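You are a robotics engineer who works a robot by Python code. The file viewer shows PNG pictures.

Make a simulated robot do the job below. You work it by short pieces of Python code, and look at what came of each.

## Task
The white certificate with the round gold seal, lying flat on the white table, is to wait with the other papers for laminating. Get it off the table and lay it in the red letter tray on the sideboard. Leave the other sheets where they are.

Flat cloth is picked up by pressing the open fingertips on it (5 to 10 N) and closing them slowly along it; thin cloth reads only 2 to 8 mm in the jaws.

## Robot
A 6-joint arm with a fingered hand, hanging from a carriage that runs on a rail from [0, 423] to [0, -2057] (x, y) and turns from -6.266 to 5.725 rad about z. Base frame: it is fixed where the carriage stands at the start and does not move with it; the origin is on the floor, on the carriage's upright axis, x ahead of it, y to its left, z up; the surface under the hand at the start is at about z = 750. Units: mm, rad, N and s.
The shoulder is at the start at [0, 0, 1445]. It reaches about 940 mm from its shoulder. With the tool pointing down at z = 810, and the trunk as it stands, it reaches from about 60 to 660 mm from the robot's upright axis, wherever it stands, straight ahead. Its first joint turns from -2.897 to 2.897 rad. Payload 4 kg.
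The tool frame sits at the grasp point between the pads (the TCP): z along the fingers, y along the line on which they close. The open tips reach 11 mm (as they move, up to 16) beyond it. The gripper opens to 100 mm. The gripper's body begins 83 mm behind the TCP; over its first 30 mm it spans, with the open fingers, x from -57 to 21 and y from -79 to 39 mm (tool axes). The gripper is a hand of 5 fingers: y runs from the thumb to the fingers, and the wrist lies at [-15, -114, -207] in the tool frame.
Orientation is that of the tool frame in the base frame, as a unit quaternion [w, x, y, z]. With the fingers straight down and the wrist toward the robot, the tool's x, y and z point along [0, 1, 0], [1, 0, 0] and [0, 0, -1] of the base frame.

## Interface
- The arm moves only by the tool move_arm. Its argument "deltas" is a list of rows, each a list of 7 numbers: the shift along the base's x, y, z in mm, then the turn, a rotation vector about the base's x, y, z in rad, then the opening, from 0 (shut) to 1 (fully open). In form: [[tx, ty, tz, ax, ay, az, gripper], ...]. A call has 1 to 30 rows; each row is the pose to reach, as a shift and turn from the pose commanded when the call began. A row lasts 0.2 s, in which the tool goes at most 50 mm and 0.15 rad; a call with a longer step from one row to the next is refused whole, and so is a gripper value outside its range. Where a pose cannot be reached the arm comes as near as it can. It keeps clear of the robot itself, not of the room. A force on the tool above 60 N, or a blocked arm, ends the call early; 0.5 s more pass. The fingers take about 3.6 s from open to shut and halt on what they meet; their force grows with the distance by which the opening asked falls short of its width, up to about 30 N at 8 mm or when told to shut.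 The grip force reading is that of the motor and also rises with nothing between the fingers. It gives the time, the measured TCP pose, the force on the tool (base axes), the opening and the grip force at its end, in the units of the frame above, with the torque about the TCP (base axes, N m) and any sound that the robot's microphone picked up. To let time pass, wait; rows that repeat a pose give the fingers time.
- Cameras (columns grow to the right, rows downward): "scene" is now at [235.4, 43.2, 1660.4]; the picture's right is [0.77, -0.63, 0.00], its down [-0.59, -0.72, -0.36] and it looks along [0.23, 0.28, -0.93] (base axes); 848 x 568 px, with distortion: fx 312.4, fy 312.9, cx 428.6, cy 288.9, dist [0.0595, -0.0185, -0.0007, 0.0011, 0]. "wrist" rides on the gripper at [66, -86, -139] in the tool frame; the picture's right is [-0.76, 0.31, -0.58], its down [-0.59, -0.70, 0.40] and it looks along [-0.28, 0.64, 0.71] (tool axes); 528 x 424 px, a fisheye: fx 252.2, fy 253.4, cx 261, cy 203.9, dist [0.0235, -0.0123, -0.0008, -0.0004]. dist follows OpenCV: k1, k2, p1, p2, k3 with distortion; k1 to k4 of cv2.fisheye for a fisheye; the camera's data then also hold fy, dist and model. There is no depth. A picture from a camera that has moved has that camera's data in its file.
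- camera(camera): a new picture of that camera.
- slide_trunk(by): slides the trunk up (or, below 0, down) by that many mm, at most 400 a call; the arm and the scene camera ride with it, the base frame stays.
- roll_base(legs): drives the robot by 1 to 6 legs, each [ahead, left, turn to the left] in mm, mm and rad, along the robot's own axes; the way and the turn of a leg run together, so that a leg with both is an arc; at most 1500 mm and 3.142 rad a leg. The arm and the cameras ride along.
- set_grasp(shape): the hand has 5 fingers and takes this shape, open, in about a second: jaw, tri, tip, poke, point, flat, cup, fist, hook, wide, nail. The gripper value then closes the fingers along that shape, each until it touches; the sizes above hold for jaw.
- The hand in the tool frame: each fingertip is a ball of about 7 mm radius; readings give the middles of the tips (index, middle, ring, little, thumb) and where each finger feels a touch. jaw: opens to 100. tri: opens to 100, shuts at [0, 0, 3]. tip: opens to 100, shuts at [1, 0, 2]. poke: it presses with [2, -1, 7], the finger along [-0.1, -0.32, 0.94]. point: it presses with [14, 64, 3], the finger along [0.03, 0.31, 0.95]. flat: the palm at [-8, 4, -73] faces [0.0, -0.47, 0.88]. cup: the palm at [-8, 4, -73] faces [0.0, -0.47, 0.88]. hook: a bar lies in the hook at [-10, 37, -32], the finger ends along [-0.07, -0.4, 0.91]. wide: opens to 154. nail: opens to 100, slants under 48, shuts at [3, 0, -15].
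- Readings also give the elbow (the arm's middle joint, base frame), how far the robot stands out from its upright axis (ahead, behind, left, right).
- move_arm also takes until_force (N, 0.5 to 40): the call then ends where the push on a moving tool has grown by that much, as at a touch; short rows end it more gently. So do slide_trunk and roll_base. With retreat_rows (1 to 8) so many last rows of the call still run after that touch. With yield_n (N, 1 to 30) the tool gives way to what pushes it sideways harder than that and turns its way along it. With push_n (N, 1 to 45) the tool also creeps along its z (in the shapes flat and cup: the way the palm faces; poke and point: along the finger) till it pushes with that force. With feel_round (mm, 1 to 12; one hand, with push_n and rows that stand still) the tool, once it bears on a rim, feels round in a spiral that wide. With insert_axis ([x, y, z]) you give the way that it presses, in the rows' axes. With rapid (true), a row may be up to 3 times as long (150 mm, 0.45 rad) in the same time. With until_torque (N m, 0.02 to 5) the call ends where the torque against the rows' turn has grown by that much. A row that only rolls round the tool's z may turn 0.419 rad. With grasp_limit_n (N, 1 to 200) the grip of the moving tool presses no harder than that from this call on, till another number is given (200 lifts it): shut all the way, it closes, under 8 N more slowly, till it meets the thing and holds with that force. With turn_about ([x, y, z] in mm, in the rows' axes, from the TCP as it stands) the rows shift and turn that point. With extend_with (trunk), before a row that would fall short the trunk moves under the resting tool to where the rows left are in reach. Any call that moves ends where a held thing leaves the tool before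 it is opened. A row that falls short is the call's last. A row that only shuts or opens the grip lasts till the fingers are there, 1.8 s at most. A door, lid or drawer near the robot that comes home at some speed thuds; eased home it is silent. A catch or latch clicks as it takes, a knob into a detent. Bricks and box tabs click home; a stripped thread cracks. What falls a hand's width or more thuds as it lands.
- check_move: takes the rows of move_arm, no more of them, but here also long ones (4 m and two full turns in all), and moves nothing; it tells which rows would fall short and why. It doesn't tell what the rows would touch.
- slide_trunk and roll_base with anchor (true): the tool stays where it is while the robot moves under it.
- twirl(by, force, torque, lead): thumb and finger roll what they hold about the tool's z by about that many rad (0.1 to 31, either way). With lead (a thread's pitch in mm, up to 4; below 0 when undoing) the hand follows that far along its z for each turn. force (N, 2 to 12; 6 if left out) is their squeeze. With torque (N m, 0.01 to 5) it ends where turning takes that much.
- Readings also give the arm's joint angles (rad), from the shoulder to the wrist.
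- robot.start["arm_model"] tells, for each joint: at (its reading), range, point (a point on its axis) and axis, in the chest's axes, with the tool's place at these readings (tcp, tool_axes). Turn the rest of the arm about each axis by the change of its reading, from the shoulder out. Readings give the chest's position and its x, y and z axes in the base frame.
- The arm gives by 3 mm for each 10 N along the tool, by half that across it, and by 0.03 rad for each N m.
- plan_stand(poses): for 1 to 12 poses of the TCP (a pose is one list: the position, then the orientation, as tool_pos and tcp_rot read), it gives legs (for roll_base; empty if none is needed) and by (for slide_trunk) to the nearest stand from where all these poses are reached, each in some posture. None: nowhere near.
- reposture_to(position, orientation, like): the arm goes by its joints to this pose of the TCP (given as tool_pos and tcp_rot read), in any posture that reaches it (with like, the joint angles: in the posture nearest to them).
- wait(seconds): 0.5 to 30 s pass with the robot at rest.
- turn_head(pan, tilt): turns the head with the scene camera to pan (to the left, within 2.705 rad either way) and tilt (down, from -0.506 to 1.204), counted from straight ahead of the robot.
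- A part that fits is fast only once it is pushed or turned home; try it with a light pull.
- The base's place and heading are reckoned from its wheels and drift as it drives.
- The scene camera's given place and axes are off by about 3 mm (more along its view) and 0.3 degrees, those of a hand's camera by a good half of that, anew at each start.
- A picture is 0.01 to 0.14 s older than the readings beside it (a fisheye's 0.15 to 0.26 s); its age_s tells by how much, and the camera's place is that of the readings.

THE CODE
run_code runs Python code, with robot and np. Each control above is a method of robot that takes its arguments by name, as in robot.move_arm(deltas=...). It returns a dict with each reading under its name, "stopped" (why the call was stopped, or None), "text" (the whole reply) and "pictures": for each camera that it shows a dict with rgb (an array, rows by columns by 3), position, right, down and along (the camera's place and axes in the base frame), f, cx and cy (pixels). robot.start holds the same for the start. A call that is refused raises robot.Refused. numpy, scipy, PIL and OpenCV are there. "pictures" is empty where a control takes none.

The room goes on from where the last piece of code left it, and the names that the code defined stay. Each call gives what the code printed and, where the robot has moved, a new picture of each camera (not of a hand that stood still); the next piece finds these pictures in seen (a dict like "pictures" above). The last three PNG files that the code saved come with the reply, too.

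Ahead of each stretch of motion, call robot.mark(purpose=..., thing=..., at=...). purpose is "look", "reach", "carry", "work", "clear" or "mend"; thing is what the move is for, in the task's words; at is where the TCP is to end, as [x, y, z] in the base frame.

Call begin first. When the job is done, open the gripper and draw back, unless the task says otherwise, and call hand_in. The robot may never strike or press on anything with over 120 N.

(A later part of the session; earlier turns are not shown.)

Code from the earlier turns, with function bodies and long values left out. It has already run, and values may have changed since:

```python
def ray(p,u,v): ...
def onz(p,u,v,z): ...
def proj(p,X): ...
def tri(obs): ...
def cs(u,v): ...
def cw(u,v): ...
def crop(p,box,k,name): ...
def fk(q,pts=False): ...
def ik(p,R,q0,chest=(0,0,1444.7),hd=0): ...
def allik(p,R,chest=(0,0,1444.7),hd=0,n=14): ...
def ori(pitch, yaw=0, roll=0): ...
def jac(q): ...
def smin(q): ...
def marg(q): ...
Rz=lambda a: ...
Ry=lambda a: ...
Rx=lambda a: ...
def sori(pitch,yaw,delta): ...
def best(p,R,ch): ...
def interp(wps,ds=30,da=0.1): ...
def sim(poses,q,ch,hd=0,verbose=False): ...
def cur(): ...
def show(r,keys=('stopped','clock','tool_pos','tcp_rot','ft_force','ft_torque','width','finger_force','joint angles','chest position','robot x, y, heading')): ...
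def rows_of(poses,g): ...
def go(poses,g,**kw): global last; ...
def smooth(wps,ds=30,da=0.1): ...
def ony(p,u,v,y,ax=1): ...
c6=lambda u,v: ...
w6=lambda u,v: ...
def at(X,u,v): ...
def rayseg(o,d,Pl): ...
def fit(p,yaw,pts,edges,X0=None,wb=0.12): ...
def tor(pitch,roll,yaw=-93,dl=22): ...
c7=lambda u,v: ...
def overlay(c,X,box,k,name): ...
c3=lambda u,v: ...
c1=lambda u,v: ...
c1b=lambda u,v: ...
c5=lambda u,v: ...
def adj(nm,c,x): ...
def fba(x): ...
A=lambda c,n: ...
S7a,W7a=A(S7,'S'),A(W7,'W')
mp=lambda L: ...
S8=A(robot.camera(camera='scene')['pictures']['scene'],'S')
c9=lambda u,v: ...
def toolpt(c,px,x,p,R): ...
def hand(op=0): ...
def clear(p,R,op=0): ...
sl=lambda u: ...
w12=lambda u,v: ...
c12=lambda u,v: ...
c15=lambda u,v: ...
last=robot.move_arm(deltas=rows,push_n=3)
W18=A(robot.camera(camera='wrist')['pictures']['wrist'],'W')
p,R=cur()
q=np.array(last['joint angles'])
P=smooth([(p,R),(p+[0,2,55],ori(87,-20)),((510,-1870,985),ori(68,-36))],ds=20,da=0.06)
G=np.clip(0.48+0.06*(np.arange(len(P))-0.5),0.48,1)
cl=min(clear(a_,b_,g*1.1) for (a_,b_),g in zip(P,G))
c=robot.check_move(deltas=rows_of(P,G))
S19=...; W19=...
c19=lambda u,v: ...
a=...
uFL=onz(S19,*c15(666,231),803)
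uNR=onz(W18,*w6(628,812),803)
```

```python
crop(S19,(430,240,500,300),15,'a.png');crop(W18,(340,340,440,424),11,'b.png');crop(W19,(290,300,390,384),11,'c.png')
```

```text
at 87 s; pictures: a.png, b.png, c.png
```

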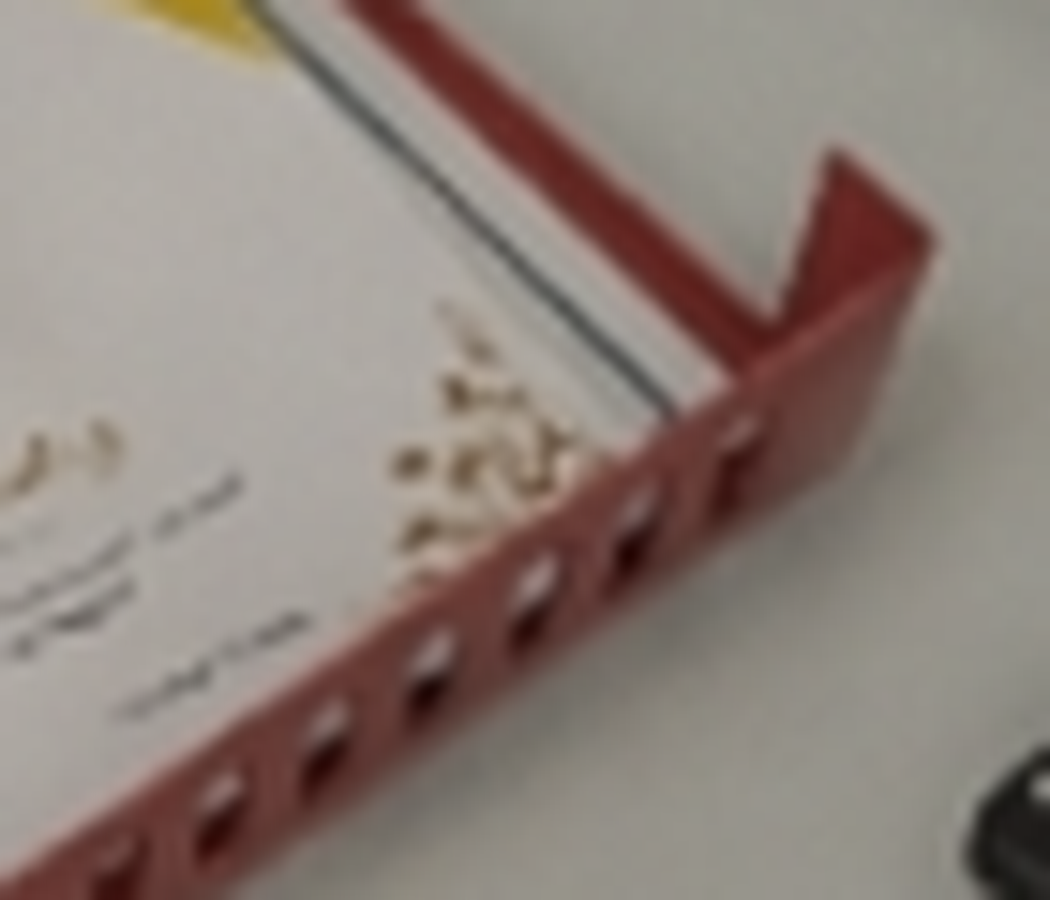

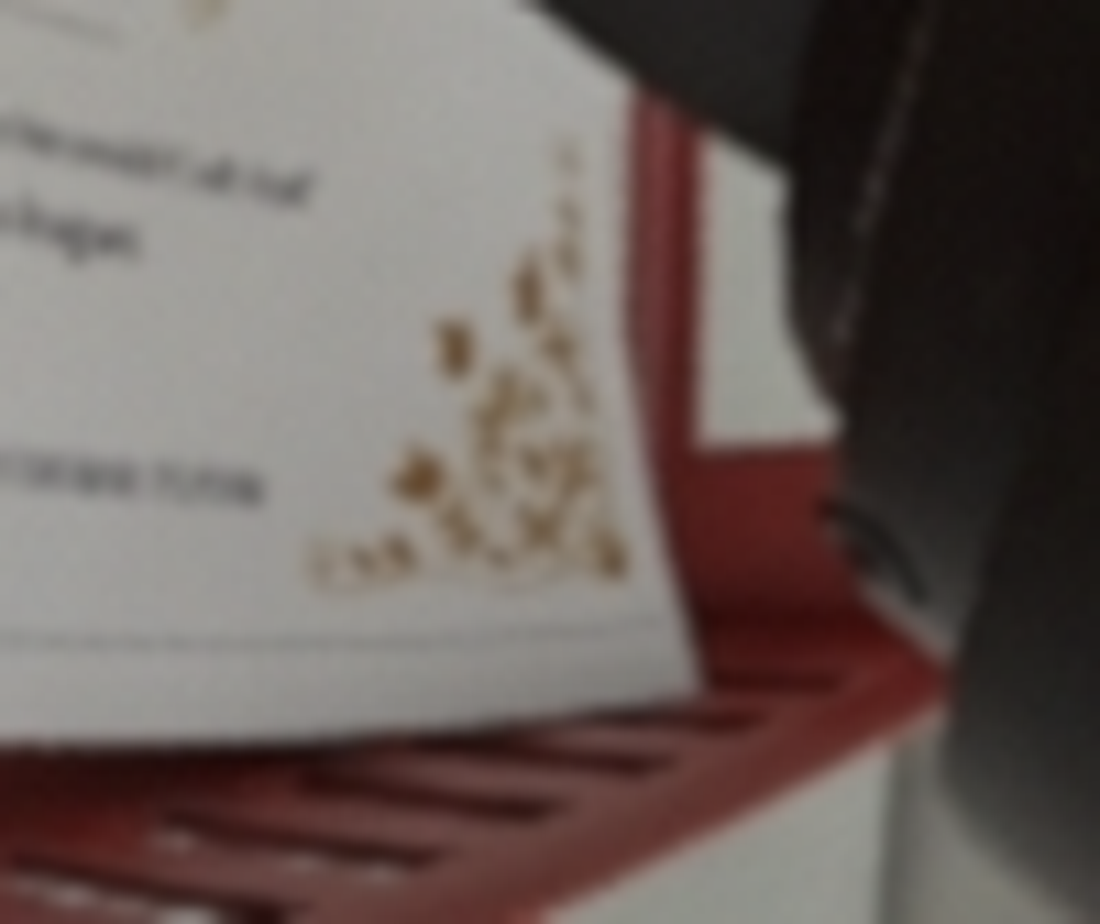

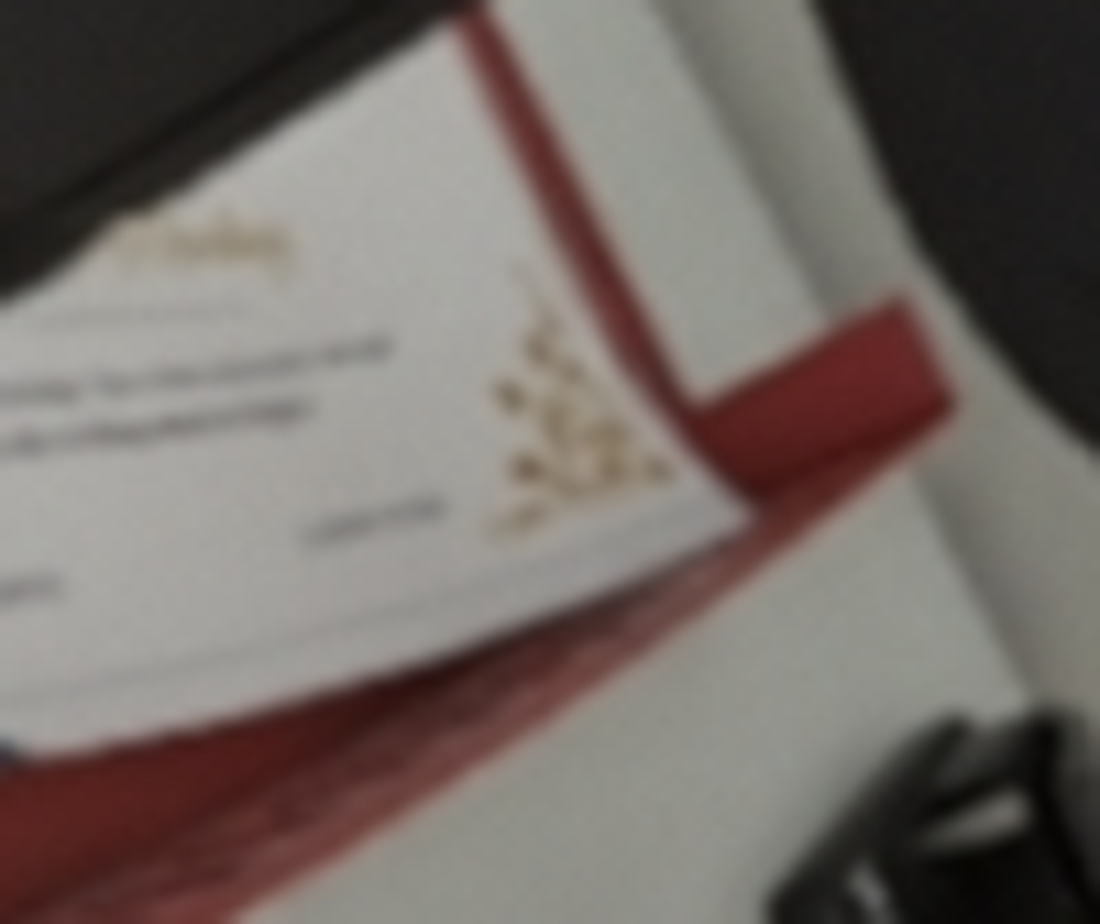

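```python
ca=lambda u,v:(430+(u+.5)/15-.5,240+(v+.5)/15-.5)
cb=lambda u,v:(340+(u+.5)/11-.5,340+(v+.5)/11-.5)
cc=lambda u,v:(290+(u+.5)/11-.5,300+(v+.5)/11-.5)
for nm,a,b,c_ in [('leaf mid',(410,464),(455,350),(510,397)),('leaf low',(420,533),(418,478),(524,468)),('leaf up',(456,394),(527,290),(540,350)),('tutor end',(312,620),(264,490),(445,505)),('line1 end',(243,483),(315,188),(392,347)),('line2 end',(135,588),(140,242),(315,408))]:
    X,e=tri([(S19,*ca(*a)),(W18,*cb(*b)),(W19,*cc(*c_))]);print(nm,X,np.round(e,1))
print('FR',tri([(W18,*cb(708,692)),(W19,*cc(762,514))]))
for nm,a,b in [('head start',(782,670),(743,715)),('head end',(1012,565),(884,754)),('line1 start',(712,562),(768,599)),('line2 start',(868,525),(847,660))]:
    X,e=tri([(S19,*c19(*a)),(W18,*w6(*b))]);print(nm,X,round(e[0],1))
p,R=cur();q=np.array(last['joint angles'])
for pit,yw in ((70,-55),(75,-60),(80,-58),(100,-58)):
    Rt=ori(pit,yw);pt_=np.array([418,-2215,812.])-Rt@np.array([0,-58,3.])
    w=[(p,R),(pt_+[10,25,110],Rt),(pt_+[0,0,60],Rt),(pt_,Rt)]
    qq,a=sim(smooth(w,ds=25,da=0.08),q,(1,-1580,1287.5),-1.368);print(pit,yw,pt_,qq,[float(v) for v in a.values()],[(pt_+Rt@np.array(t)).round(0) for t in last['fingertips']])
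```

```text
leaf mid [  421.919 -2218.357   820.227] [0.1 1.5 1.4]
leaf low [  408.886 -2208.114   821.735] [0.  1.6 1.6]
leaf up [  427.105 -2235.14    821.08 ] [0.2 0.8 1. ]
tutor end [  410.57  -2183.087   817.768] [0.9 1.9 1.3]
line1 end [  441.489 -2195.105   815.805] [0.5 1.7 1.2]
line2 end [  437.899 -2165.247   814.113] [0.4 1.7 1.3]
FR (array([  377.421, -2241.645,   842.889]), [np.float64(0.8578525110634363), np.float64(0.8578525110638378)])
head start [  439.159 -2032.207   817.773] 1.3
head end [  428.742 -2082.242   815.264] 0.8
line1 start [  469.37  -2037.774   815.425] 1.4
line2 start [  455.644 -2066.738   814.479] 0.9
70 -55 [  448.673 -2258.805   834.656] [-0.342  0.989  0.     0.308 -0.058 -0.302 -0.019] [0.0, 0.26, 5.5, 0.27, -0.04] [array([  484., -2298.,   854.]), array([  470., -2309.,   850.]), array([  457., -2319.,   853.]), array([  438., -2319.,   872.]), array([  418., -2215.,   812.])]
75 -60 [  445.624 -2262.846   829.909] [-0.37   1.049  0.     0.215  0.042 -0.342  0.016] [0.038, 0.21, 5.4, 0.18, -0.0] [array([  478., -2306.,   844.]), array([  463., -2315.,   841.]), array([  450., -2325.,   843.]), array([  431., -2324.,   864.]), array([  418., -2215.,   812.])]
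80 -58 [  447.992 -2262.998   825.026] [-0.362  1.063  0.     0.215  0.01  -0.416  0.002] [0.091, 0.27, 5.6, 0.18, 0.0] [array([  483., -2306.,   835.]), array([  467., -2316.,   831.]), array([  455., -2326.,   833.]), array([  437., -2327.,   855.]), array([  418., -2215.,   812.])]
100 -58 [  448.544 -2263.881   804.883] [-0.363  1.093  0.     0.215  0.018 -0.651  0.005] [0.313, 0.31, 6.8, 0.18, 0.0] [array([  483., -2307.,   795.]), array([  467., -2315.,   792.]), array([  455., -2326.,   793.]), array([  442., -2334.,   816.]), array([  418., -2215.,   812.])]
at 87 s; pictures: none, as the robot has not moved
```

```python
Rt=ori(89,-58);xy=np.array([432,-2198.])
w=lambda p0,R0:[(p0,R0),((480,-2030,925),ori(79,-47)),((436,-2185,890),ori(88,-57)),((*xy,855),Rt)]
P2=interp([((*xy,855),Rt),((xy[0]+4,xy[1],824),Rt)],ds=4)+interp([((xy[0]+4,xy[1],824),Rt),((xy[0]+6,xy[1],810),Rt)],ds=1.3)
qq,a=sim(smooth(w(p-[0,0,55],R),ds=25,da=0.08)+P2,q,(1,-1580,1232.5),-1.368);print(qq,a)
if a['err']<0.003 and a['step']<0.5:
    robot.mark(purpose='mend',thing='corner of the white certificate that leans on the tray wall',at=[450,-2203,816])
    last=robot.slide_trunk(by=-55)
    P=smooth(w(*cur()),ds=25,da=0.08);G=np.clip(np.linspace(0.93,0.05,len(P)),0.15,1)
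    c=robot.check_move(deltas=rows_of(P,G));cl=min(clear(a_,b_,g*1.1) for (a_,b_),g in zip(P,G));print(c['text'],cl)
    if 'every row is in reach' in c['text'] and cl>12:
        go(P,G);print(last['stopped'],last['tool_pos'],last['fingertips'])
        W20=A(robot.camera(camera='wrist')['pictures']['wrist'],'W');crop(W20,(60,124,480,424),3,'b.png')
```

```text
[-0.407  0.875  0.     0.785  0.058 -0.996 -0.008] {'err': np.float64(0.0), 'step': np.float64(0.12), 'trav': np.float64(4.4), 'marg': np.float64(0.54), 'smin': np.float64(-0.05)}
every row is in reach
fingertips at the last pose, as now bent (base frame): [[468.0, -2242.0, 855.0], [453.0, -2251.0, 851.0], [439.0, -2261.0, 854.0], [424.0, -2266.0, 875.0], [402.0, -2149.0, 851.0]] 43
None [434.1, -2198.6, 852.6] [[6.2, 11.1, 2.7], [-10.5, 12.8, 3.2], [-28.4, 15.4, 0.1], [-43.0, 16.9, -11.5], [0.6, -10.9, 0.7]]
at 92 s; pictures: scene, wrist, b.png
```

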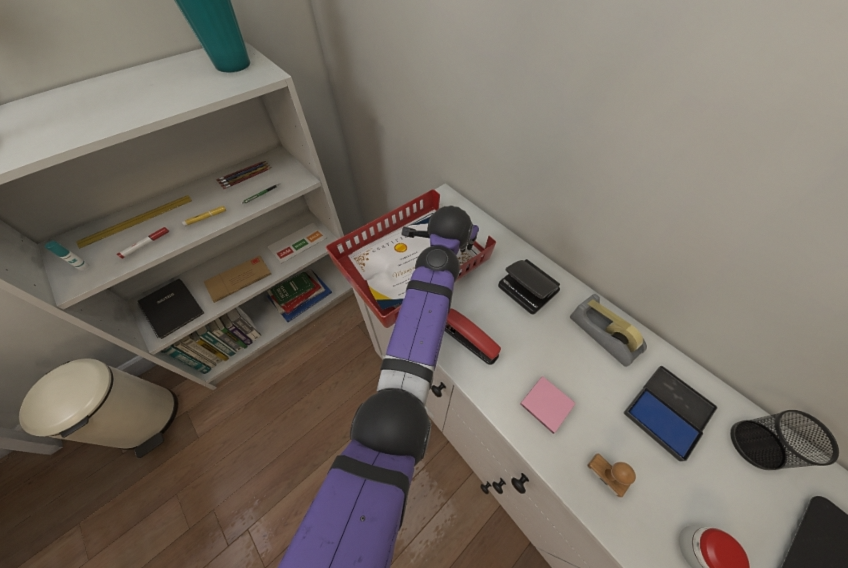

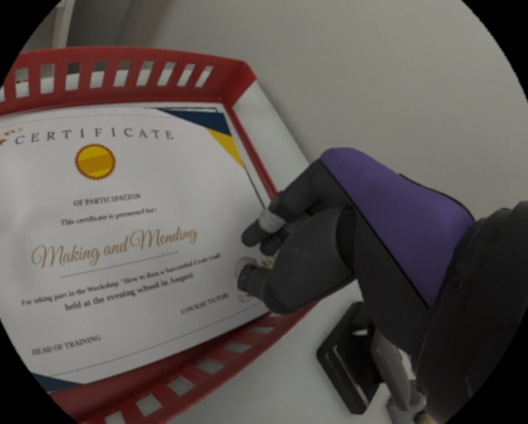

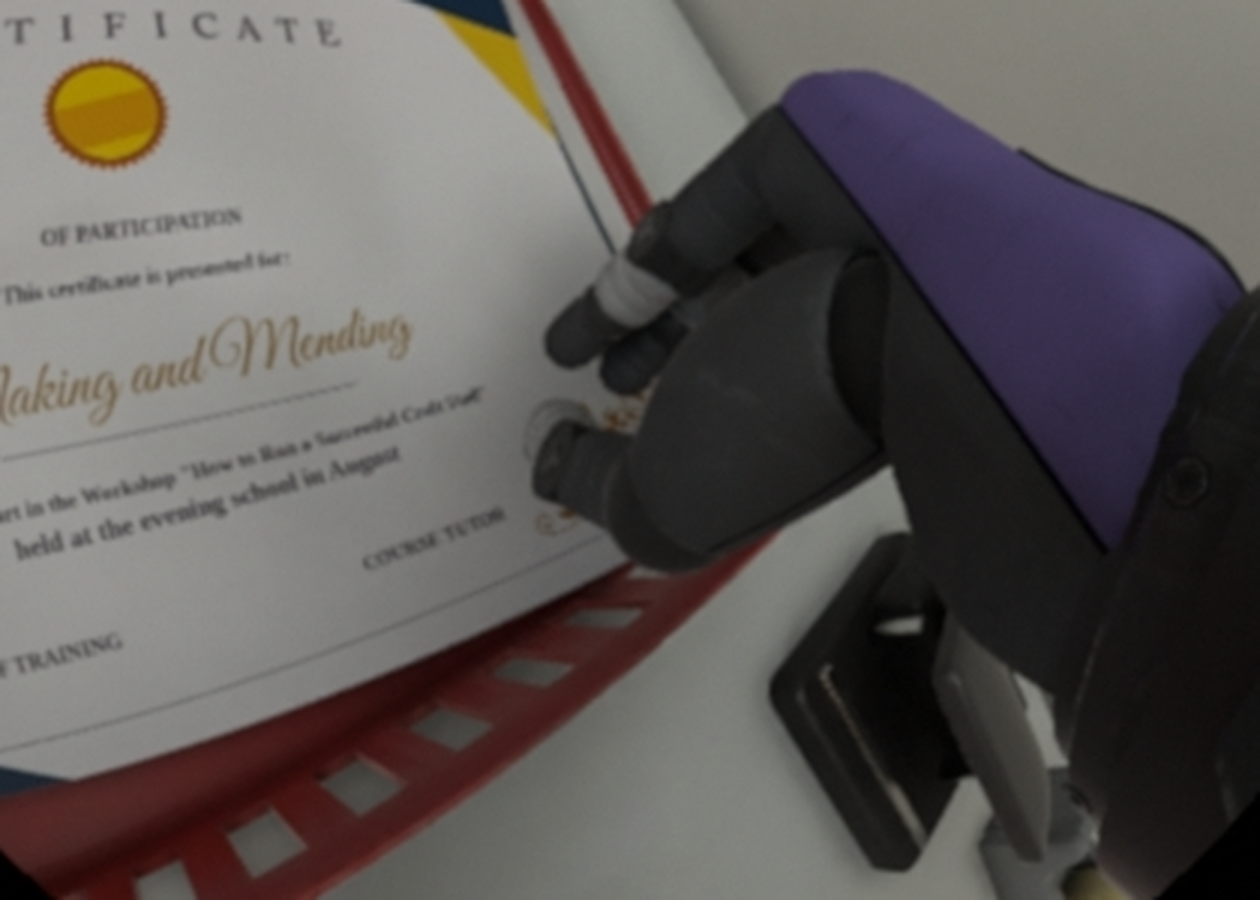

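```python
p,R=cur()
a_=np.array([433,-2198,831.]);b_=np.array([440,-2200,817.]);c_=np.array([441,-2200,810.])
P=interp([(p,R),(a_,R)],ds=5)+interp([(a_,R),(b_,R)],ds=2.3)+interp([(b_,R),(c_,R)],ds=1.0)
go(P,0.15,until_force=2);print(last['stopped'],last['tool_pos'],last['ft_force'])
W21=A(robot.camera(camera='wrist')['pictures']['wrist'],'W');crop(W21,(0,24,480,424),2.5,'a.png')
if last['tool_pos'][2]<820:
    rows=[[10*u,-3*u,0,0,0,0.05*u,0.15] for u in (0.1,0.3,0.55,0.8,1.0)]
    last=robot.move_arm(deltas=rows,push_n=1.2);print(last['stopped'],last['tool_pos'],last['ft_force'])
    W22=A(robot.camera(camera='wrist')['pictures']['wrist'],'W');crop(W22,(0,24,480,424),2.5,'b.png')
```

```text
stopped in row 18: the force on the tool changed by as much as was asked; the commanded pose now lies on the row's line, as far along as the tool got [439.0, -2199.5, 816.9] [0.0, -0.3, 1.3]
None [449.6, -2202.2, 816.9] [-0.1, -0.1, 0.2]
at 98 s; pictures: scene, wrist, a.png, b.png
```

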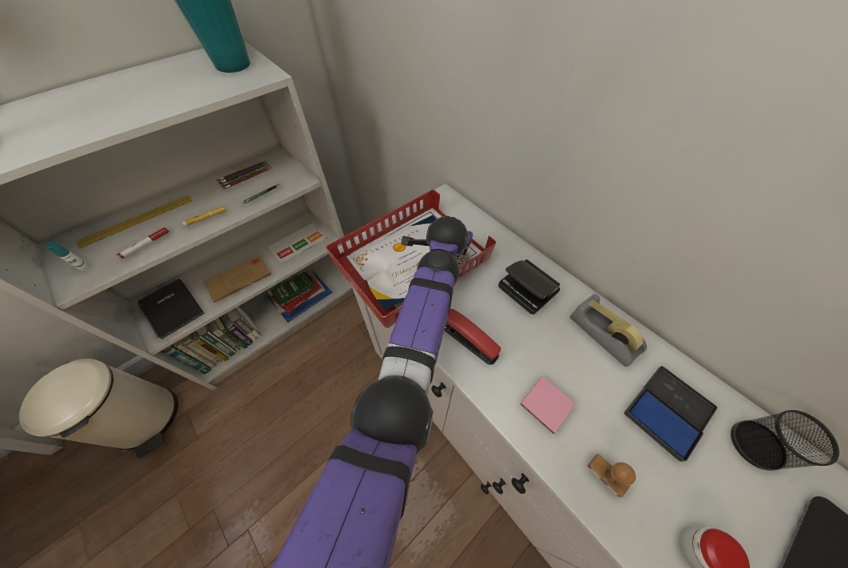

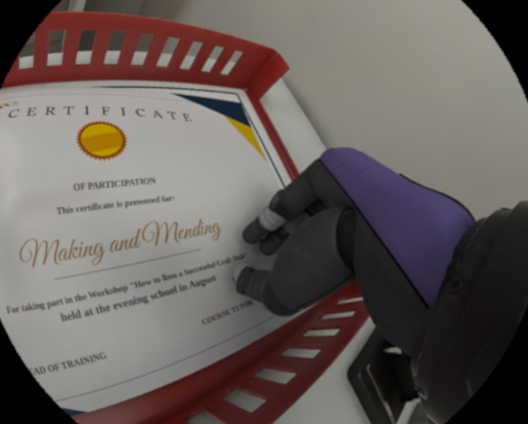

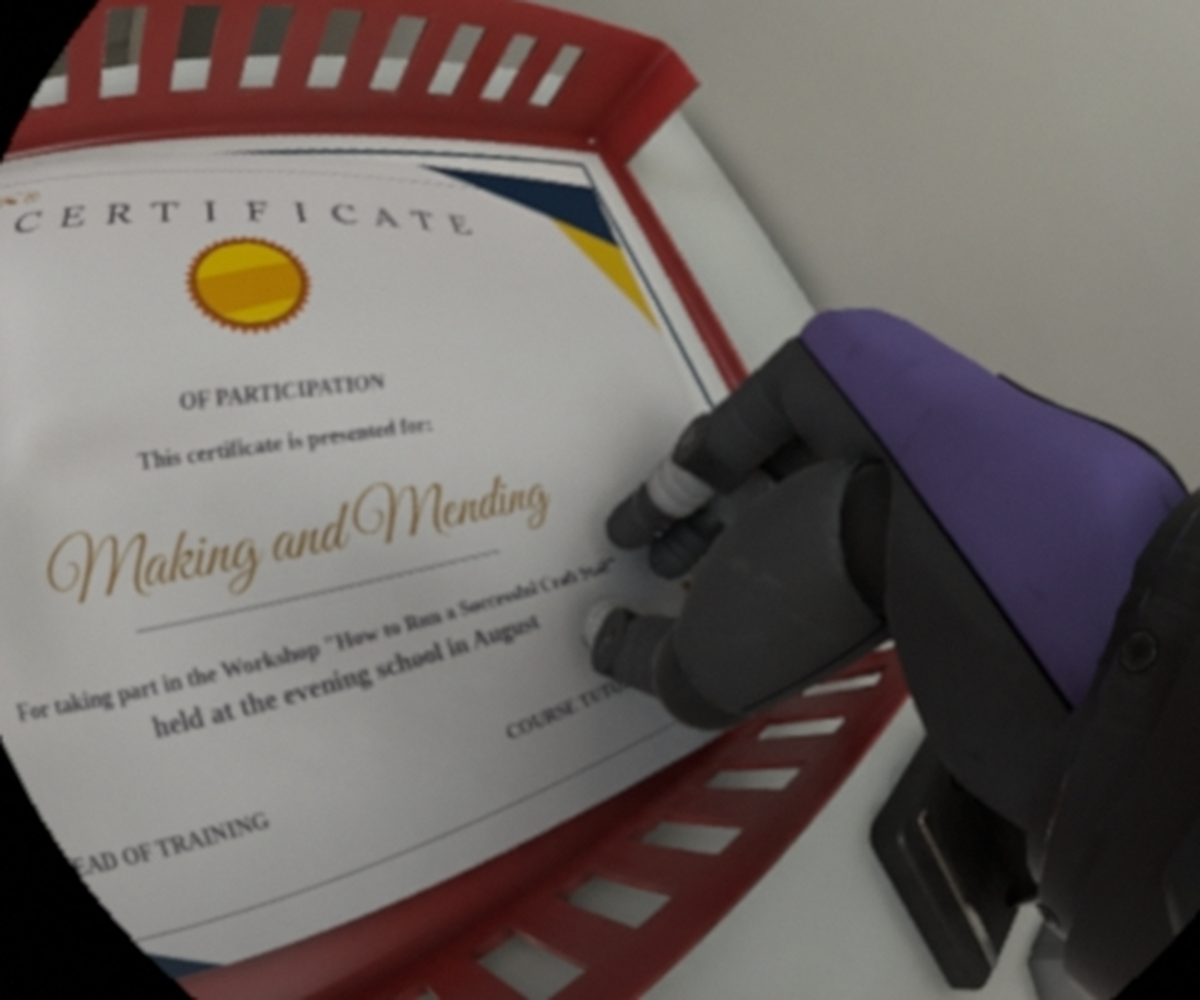

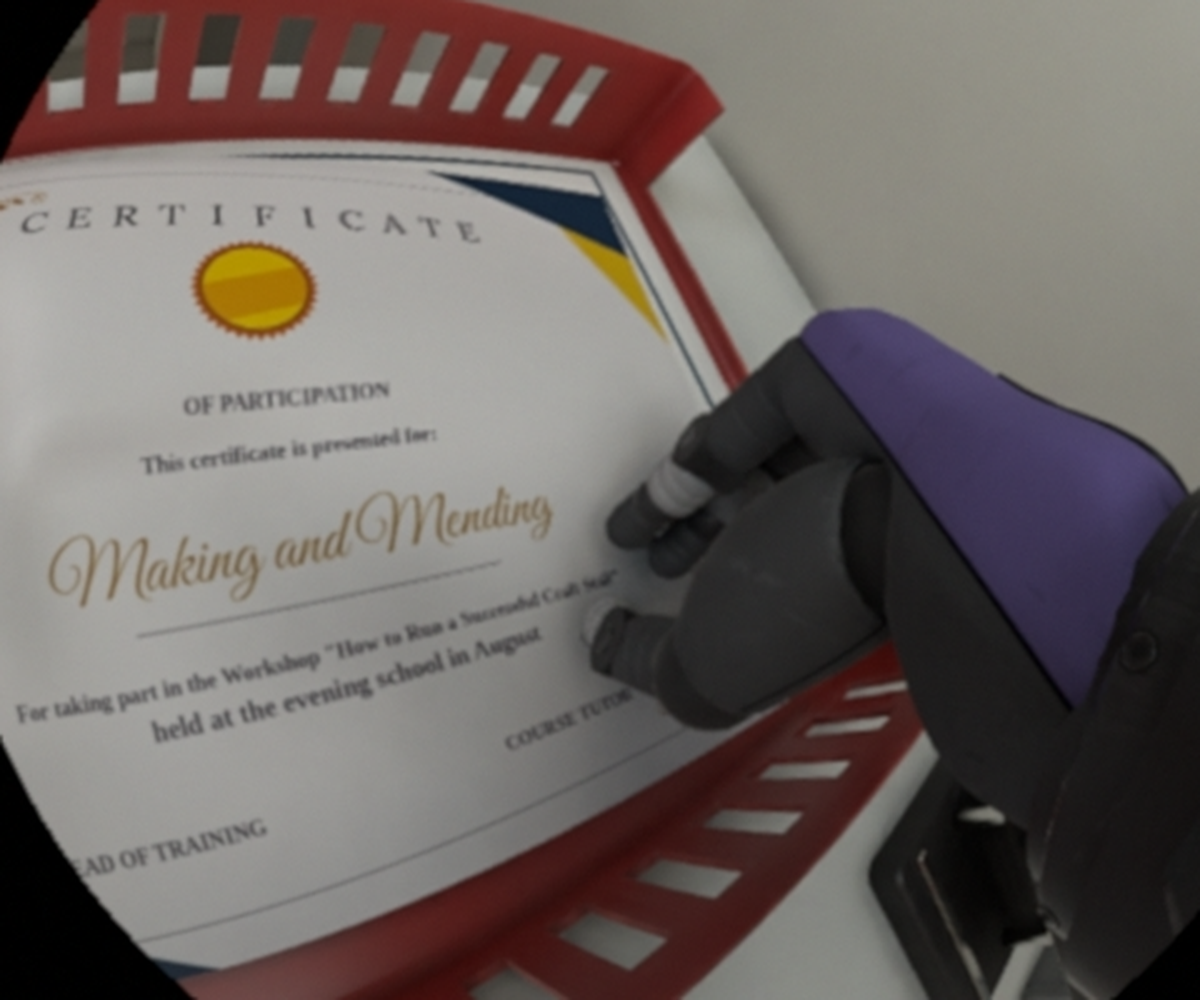

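```python
p,R=cur();q=np.array(last['joint angles'])
P=[(p+[0,0,4],R),(p+[0,0,14],R)]+smooth([(p+[0,0,14],R),(p+[8,12,80],ori(86,-55)),((500,-1880,975),ori(60,-34))],ds=26,da=0.07)
G=np.clip(0.15+0.065*(np.arange(len(P))-3),0.15,1);G[-1]=1
cl=min(clear(a_,b_,g*1.1) for (a_,b_),g in zip(P,G));qq,a=sim(P,q,(1,-1580,last['chest position'][2]),-1.368);print(len(P),cl,a,G)
c=robot.check_move(deltas=rows_of(P,G));print(c['text'])
if cl>=8 and a['step']<0.5 and 'every row is in reach' in c['text']:
    robot.mark(purpose='clear',thing='white certificate in the red letter tray',at=[500,-1880,975])
    go(P,G);show(last)
    W23=A(robot.camera(camera='wrist')['pictures']['wrist'],'W');S23=A(robot.camera(camera='scene')['pictures']['scene'],'S')
    crop(S23,(300,165,510,345),6,'a.png');crop(W23,(180,200,440,424),4,'b.png')
```

```text
18 76 {'err': np.float64(0.0), 'step': np.float64(0.11), 'trav': np.float64(3.7), 'marg': np.float64(0.43), 'smin': np.float64(-0.05)} [0.15  0.15  0.15  0.15  0.215 0.28  0.345 0.41  0.475 0.54  0.605 0.67
 0.735 0.8   0.865 0.93  0.995 1.   ]
every row is in reach
fingertips at the last pose, as now bent (base frame): [[515.0, -1883.0, 979.0], [506.0, -1898.0, 979.0], [495.0, -1911.0, 983.0], [483.0, -1921.0, 993.0], [490.0, -1873.0, 966.0]]
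clock: 101.8
tool_pos: [500.1, -1880.0, 977.2]
tcp_rot: [0.229, 0.852, 0.455, 0.123]
ft_force: [-0.3, 1.2, -0.4]
ft_torque: [-0.01, 0.02, -0.04]
width: 98.2
finger_force: 0.1
shape: jaw
fingertips: [[5.2, 56.0, -0.4], [-10.6, 56.6, 4.3], [-27.2, 57.1, 0.6], [-43.3, 53.7, -21.2], [0.3, -58.2, 3.5]]
joint angles: [-0.855, 0.26, 0.0, 2.14, 0.208, -1.225, -0.166]
elbow: [116.5, -1644.4, 885.6]
joints allow a turn about the tool's z of: [0.0, 0.0]
trunk travel left (down, up): [-186.0, 414.0]
robot x, y, heading: [0.5, -1581.0, -1.368]
stands out: [461.0, 100.0, 479.0, 100.0]
chest position: [0.5, -1580.4, 1233.3]
chest axes: [[0.202, -0.9794, -0.0002], [0.9794, 0.202, 0.0001], [-0.0001, -0.0002, 1.0]]
head pan, tilt: [0.651, 1.002]
at 102 s; pictures: scene, wrist, a.png, b.png
```

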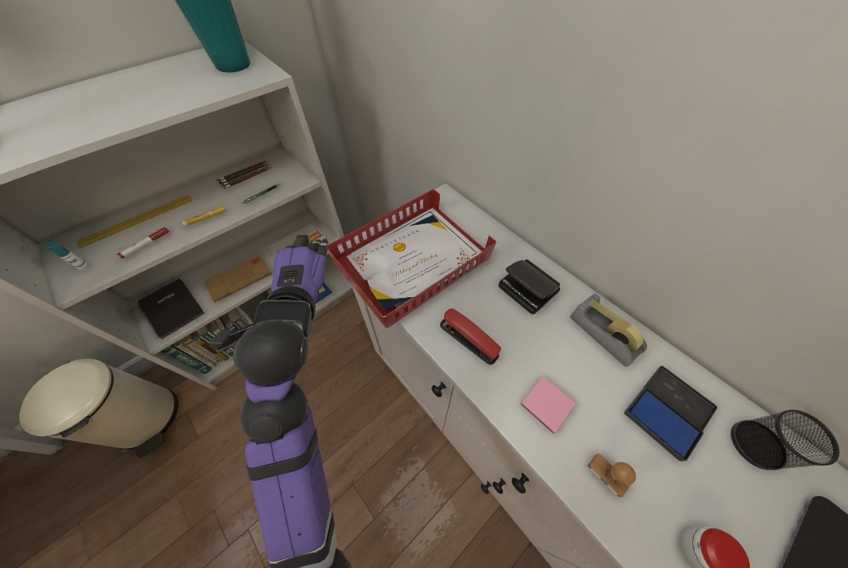

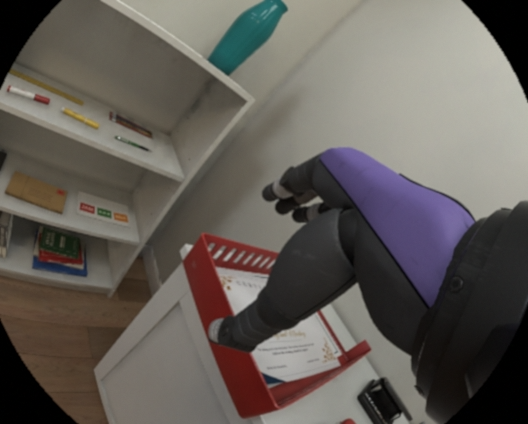

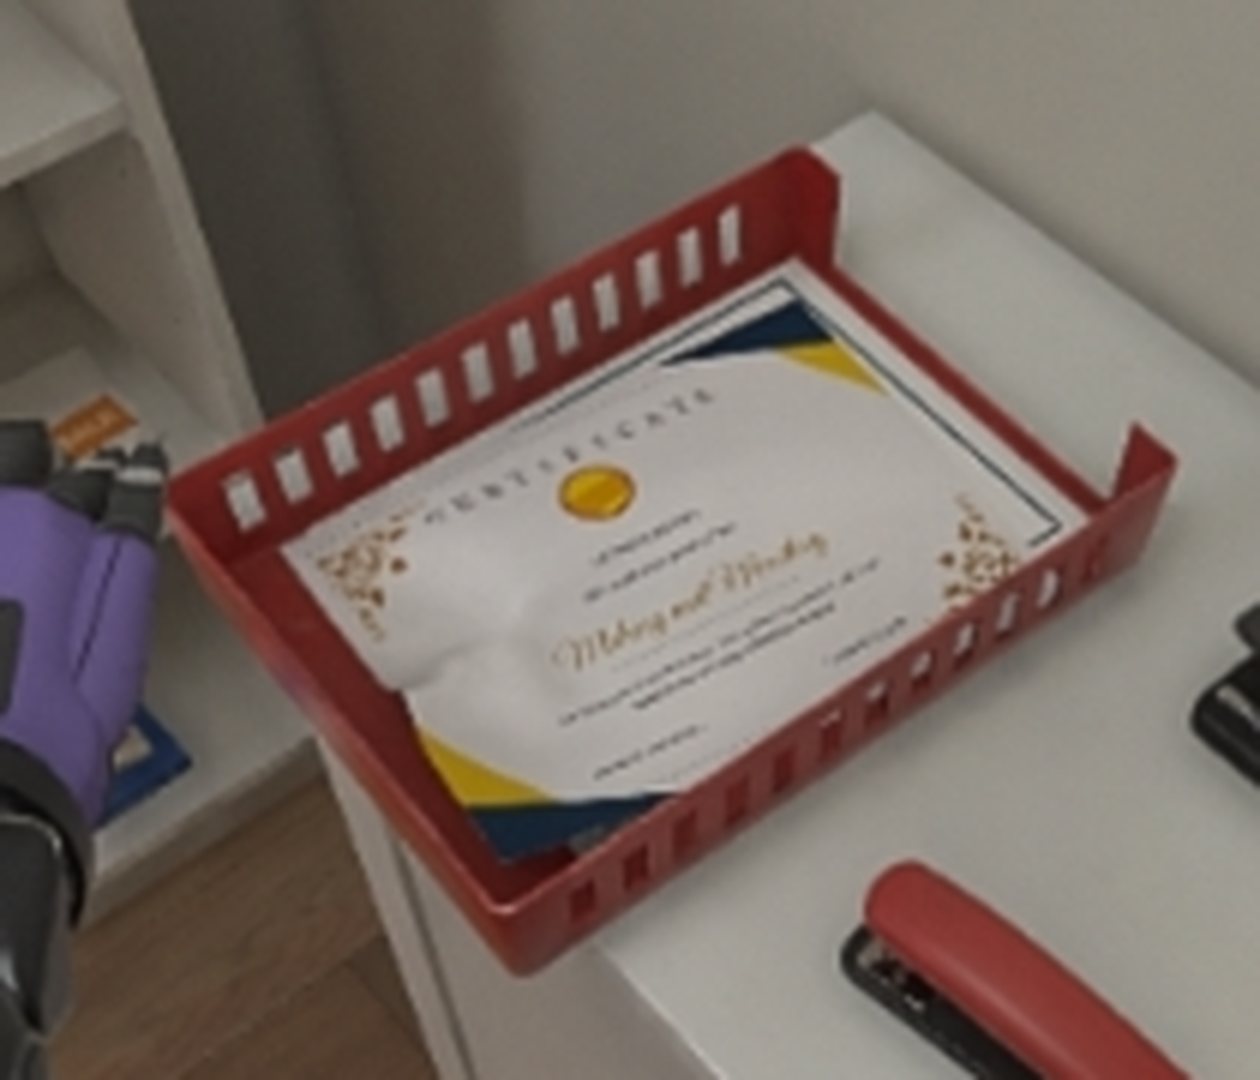

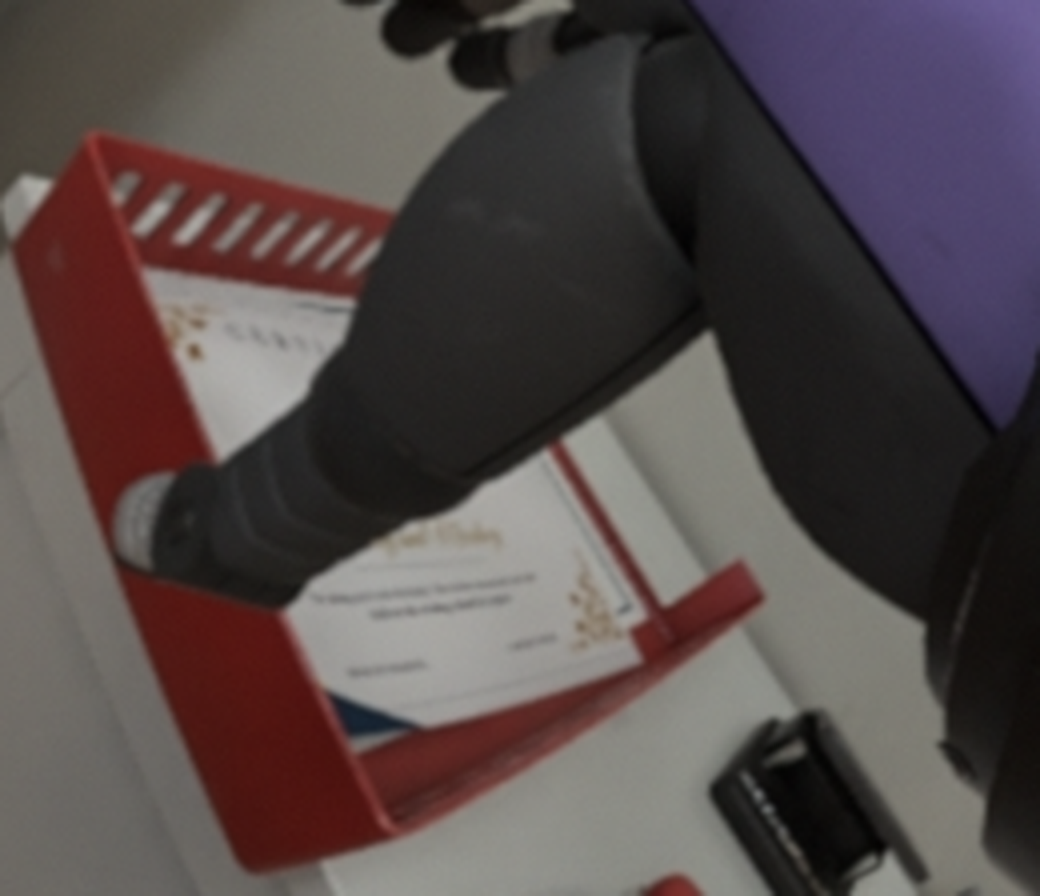

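```python
c23=lambda u,v:(300+(u+.5)/6-.5,165+(v+.5)/6-.5)
fl=onz(S23,*c23(783,278),803);fr=onz(S23,*c23(1060,526),803)
fl0=onz(S7a,*c7(463,570),803);nl0=onz(S8,*c7(71,795),803);nr0=onz(S7a,*c7(292,1040),803)
c0=(fl0+nr0)/2;L=np.linalg.norm(fl0-nl0)
e=(fl-fr)/np.linalg.norm(fl-fr);c1_=(fl+fr)/2+np.array([-e[1],e[0],0])*L/2
print(fl,fr,c0,c1_,np.linalg.norm(c1_-c0),np.linalg.norm(fl-fl0))
print('cert FL',onz(S23,*c23(797,298),805),'FR',onz(W23,180+643/4,200+658/4,805),'leaf',tri([(S23,*c23(947,558)),(W23,180+574/4-.4,200+598/4-.4)]))
```

```text
[  612.454 -2287.711   803.   ] [  412.879 -2277.83    803.   ] [  516.078 -2124.888   803.   ] [  518.897 -2156.928   803.   ] 32.16455080045775 35.505054107160525
cert FL [  596.099 -2282.399   805.   ] FR [  384.75  -2247.497   805.   ] leaf (array([  433.743, -2228.279,   799.921]), [np.float64(0.9488935296480896), np.float64(0.9488935296481811)])
at 102 s; pictures: none, as the robot has not moved
```

Request:
hand_in()

```text
Handed in.
```

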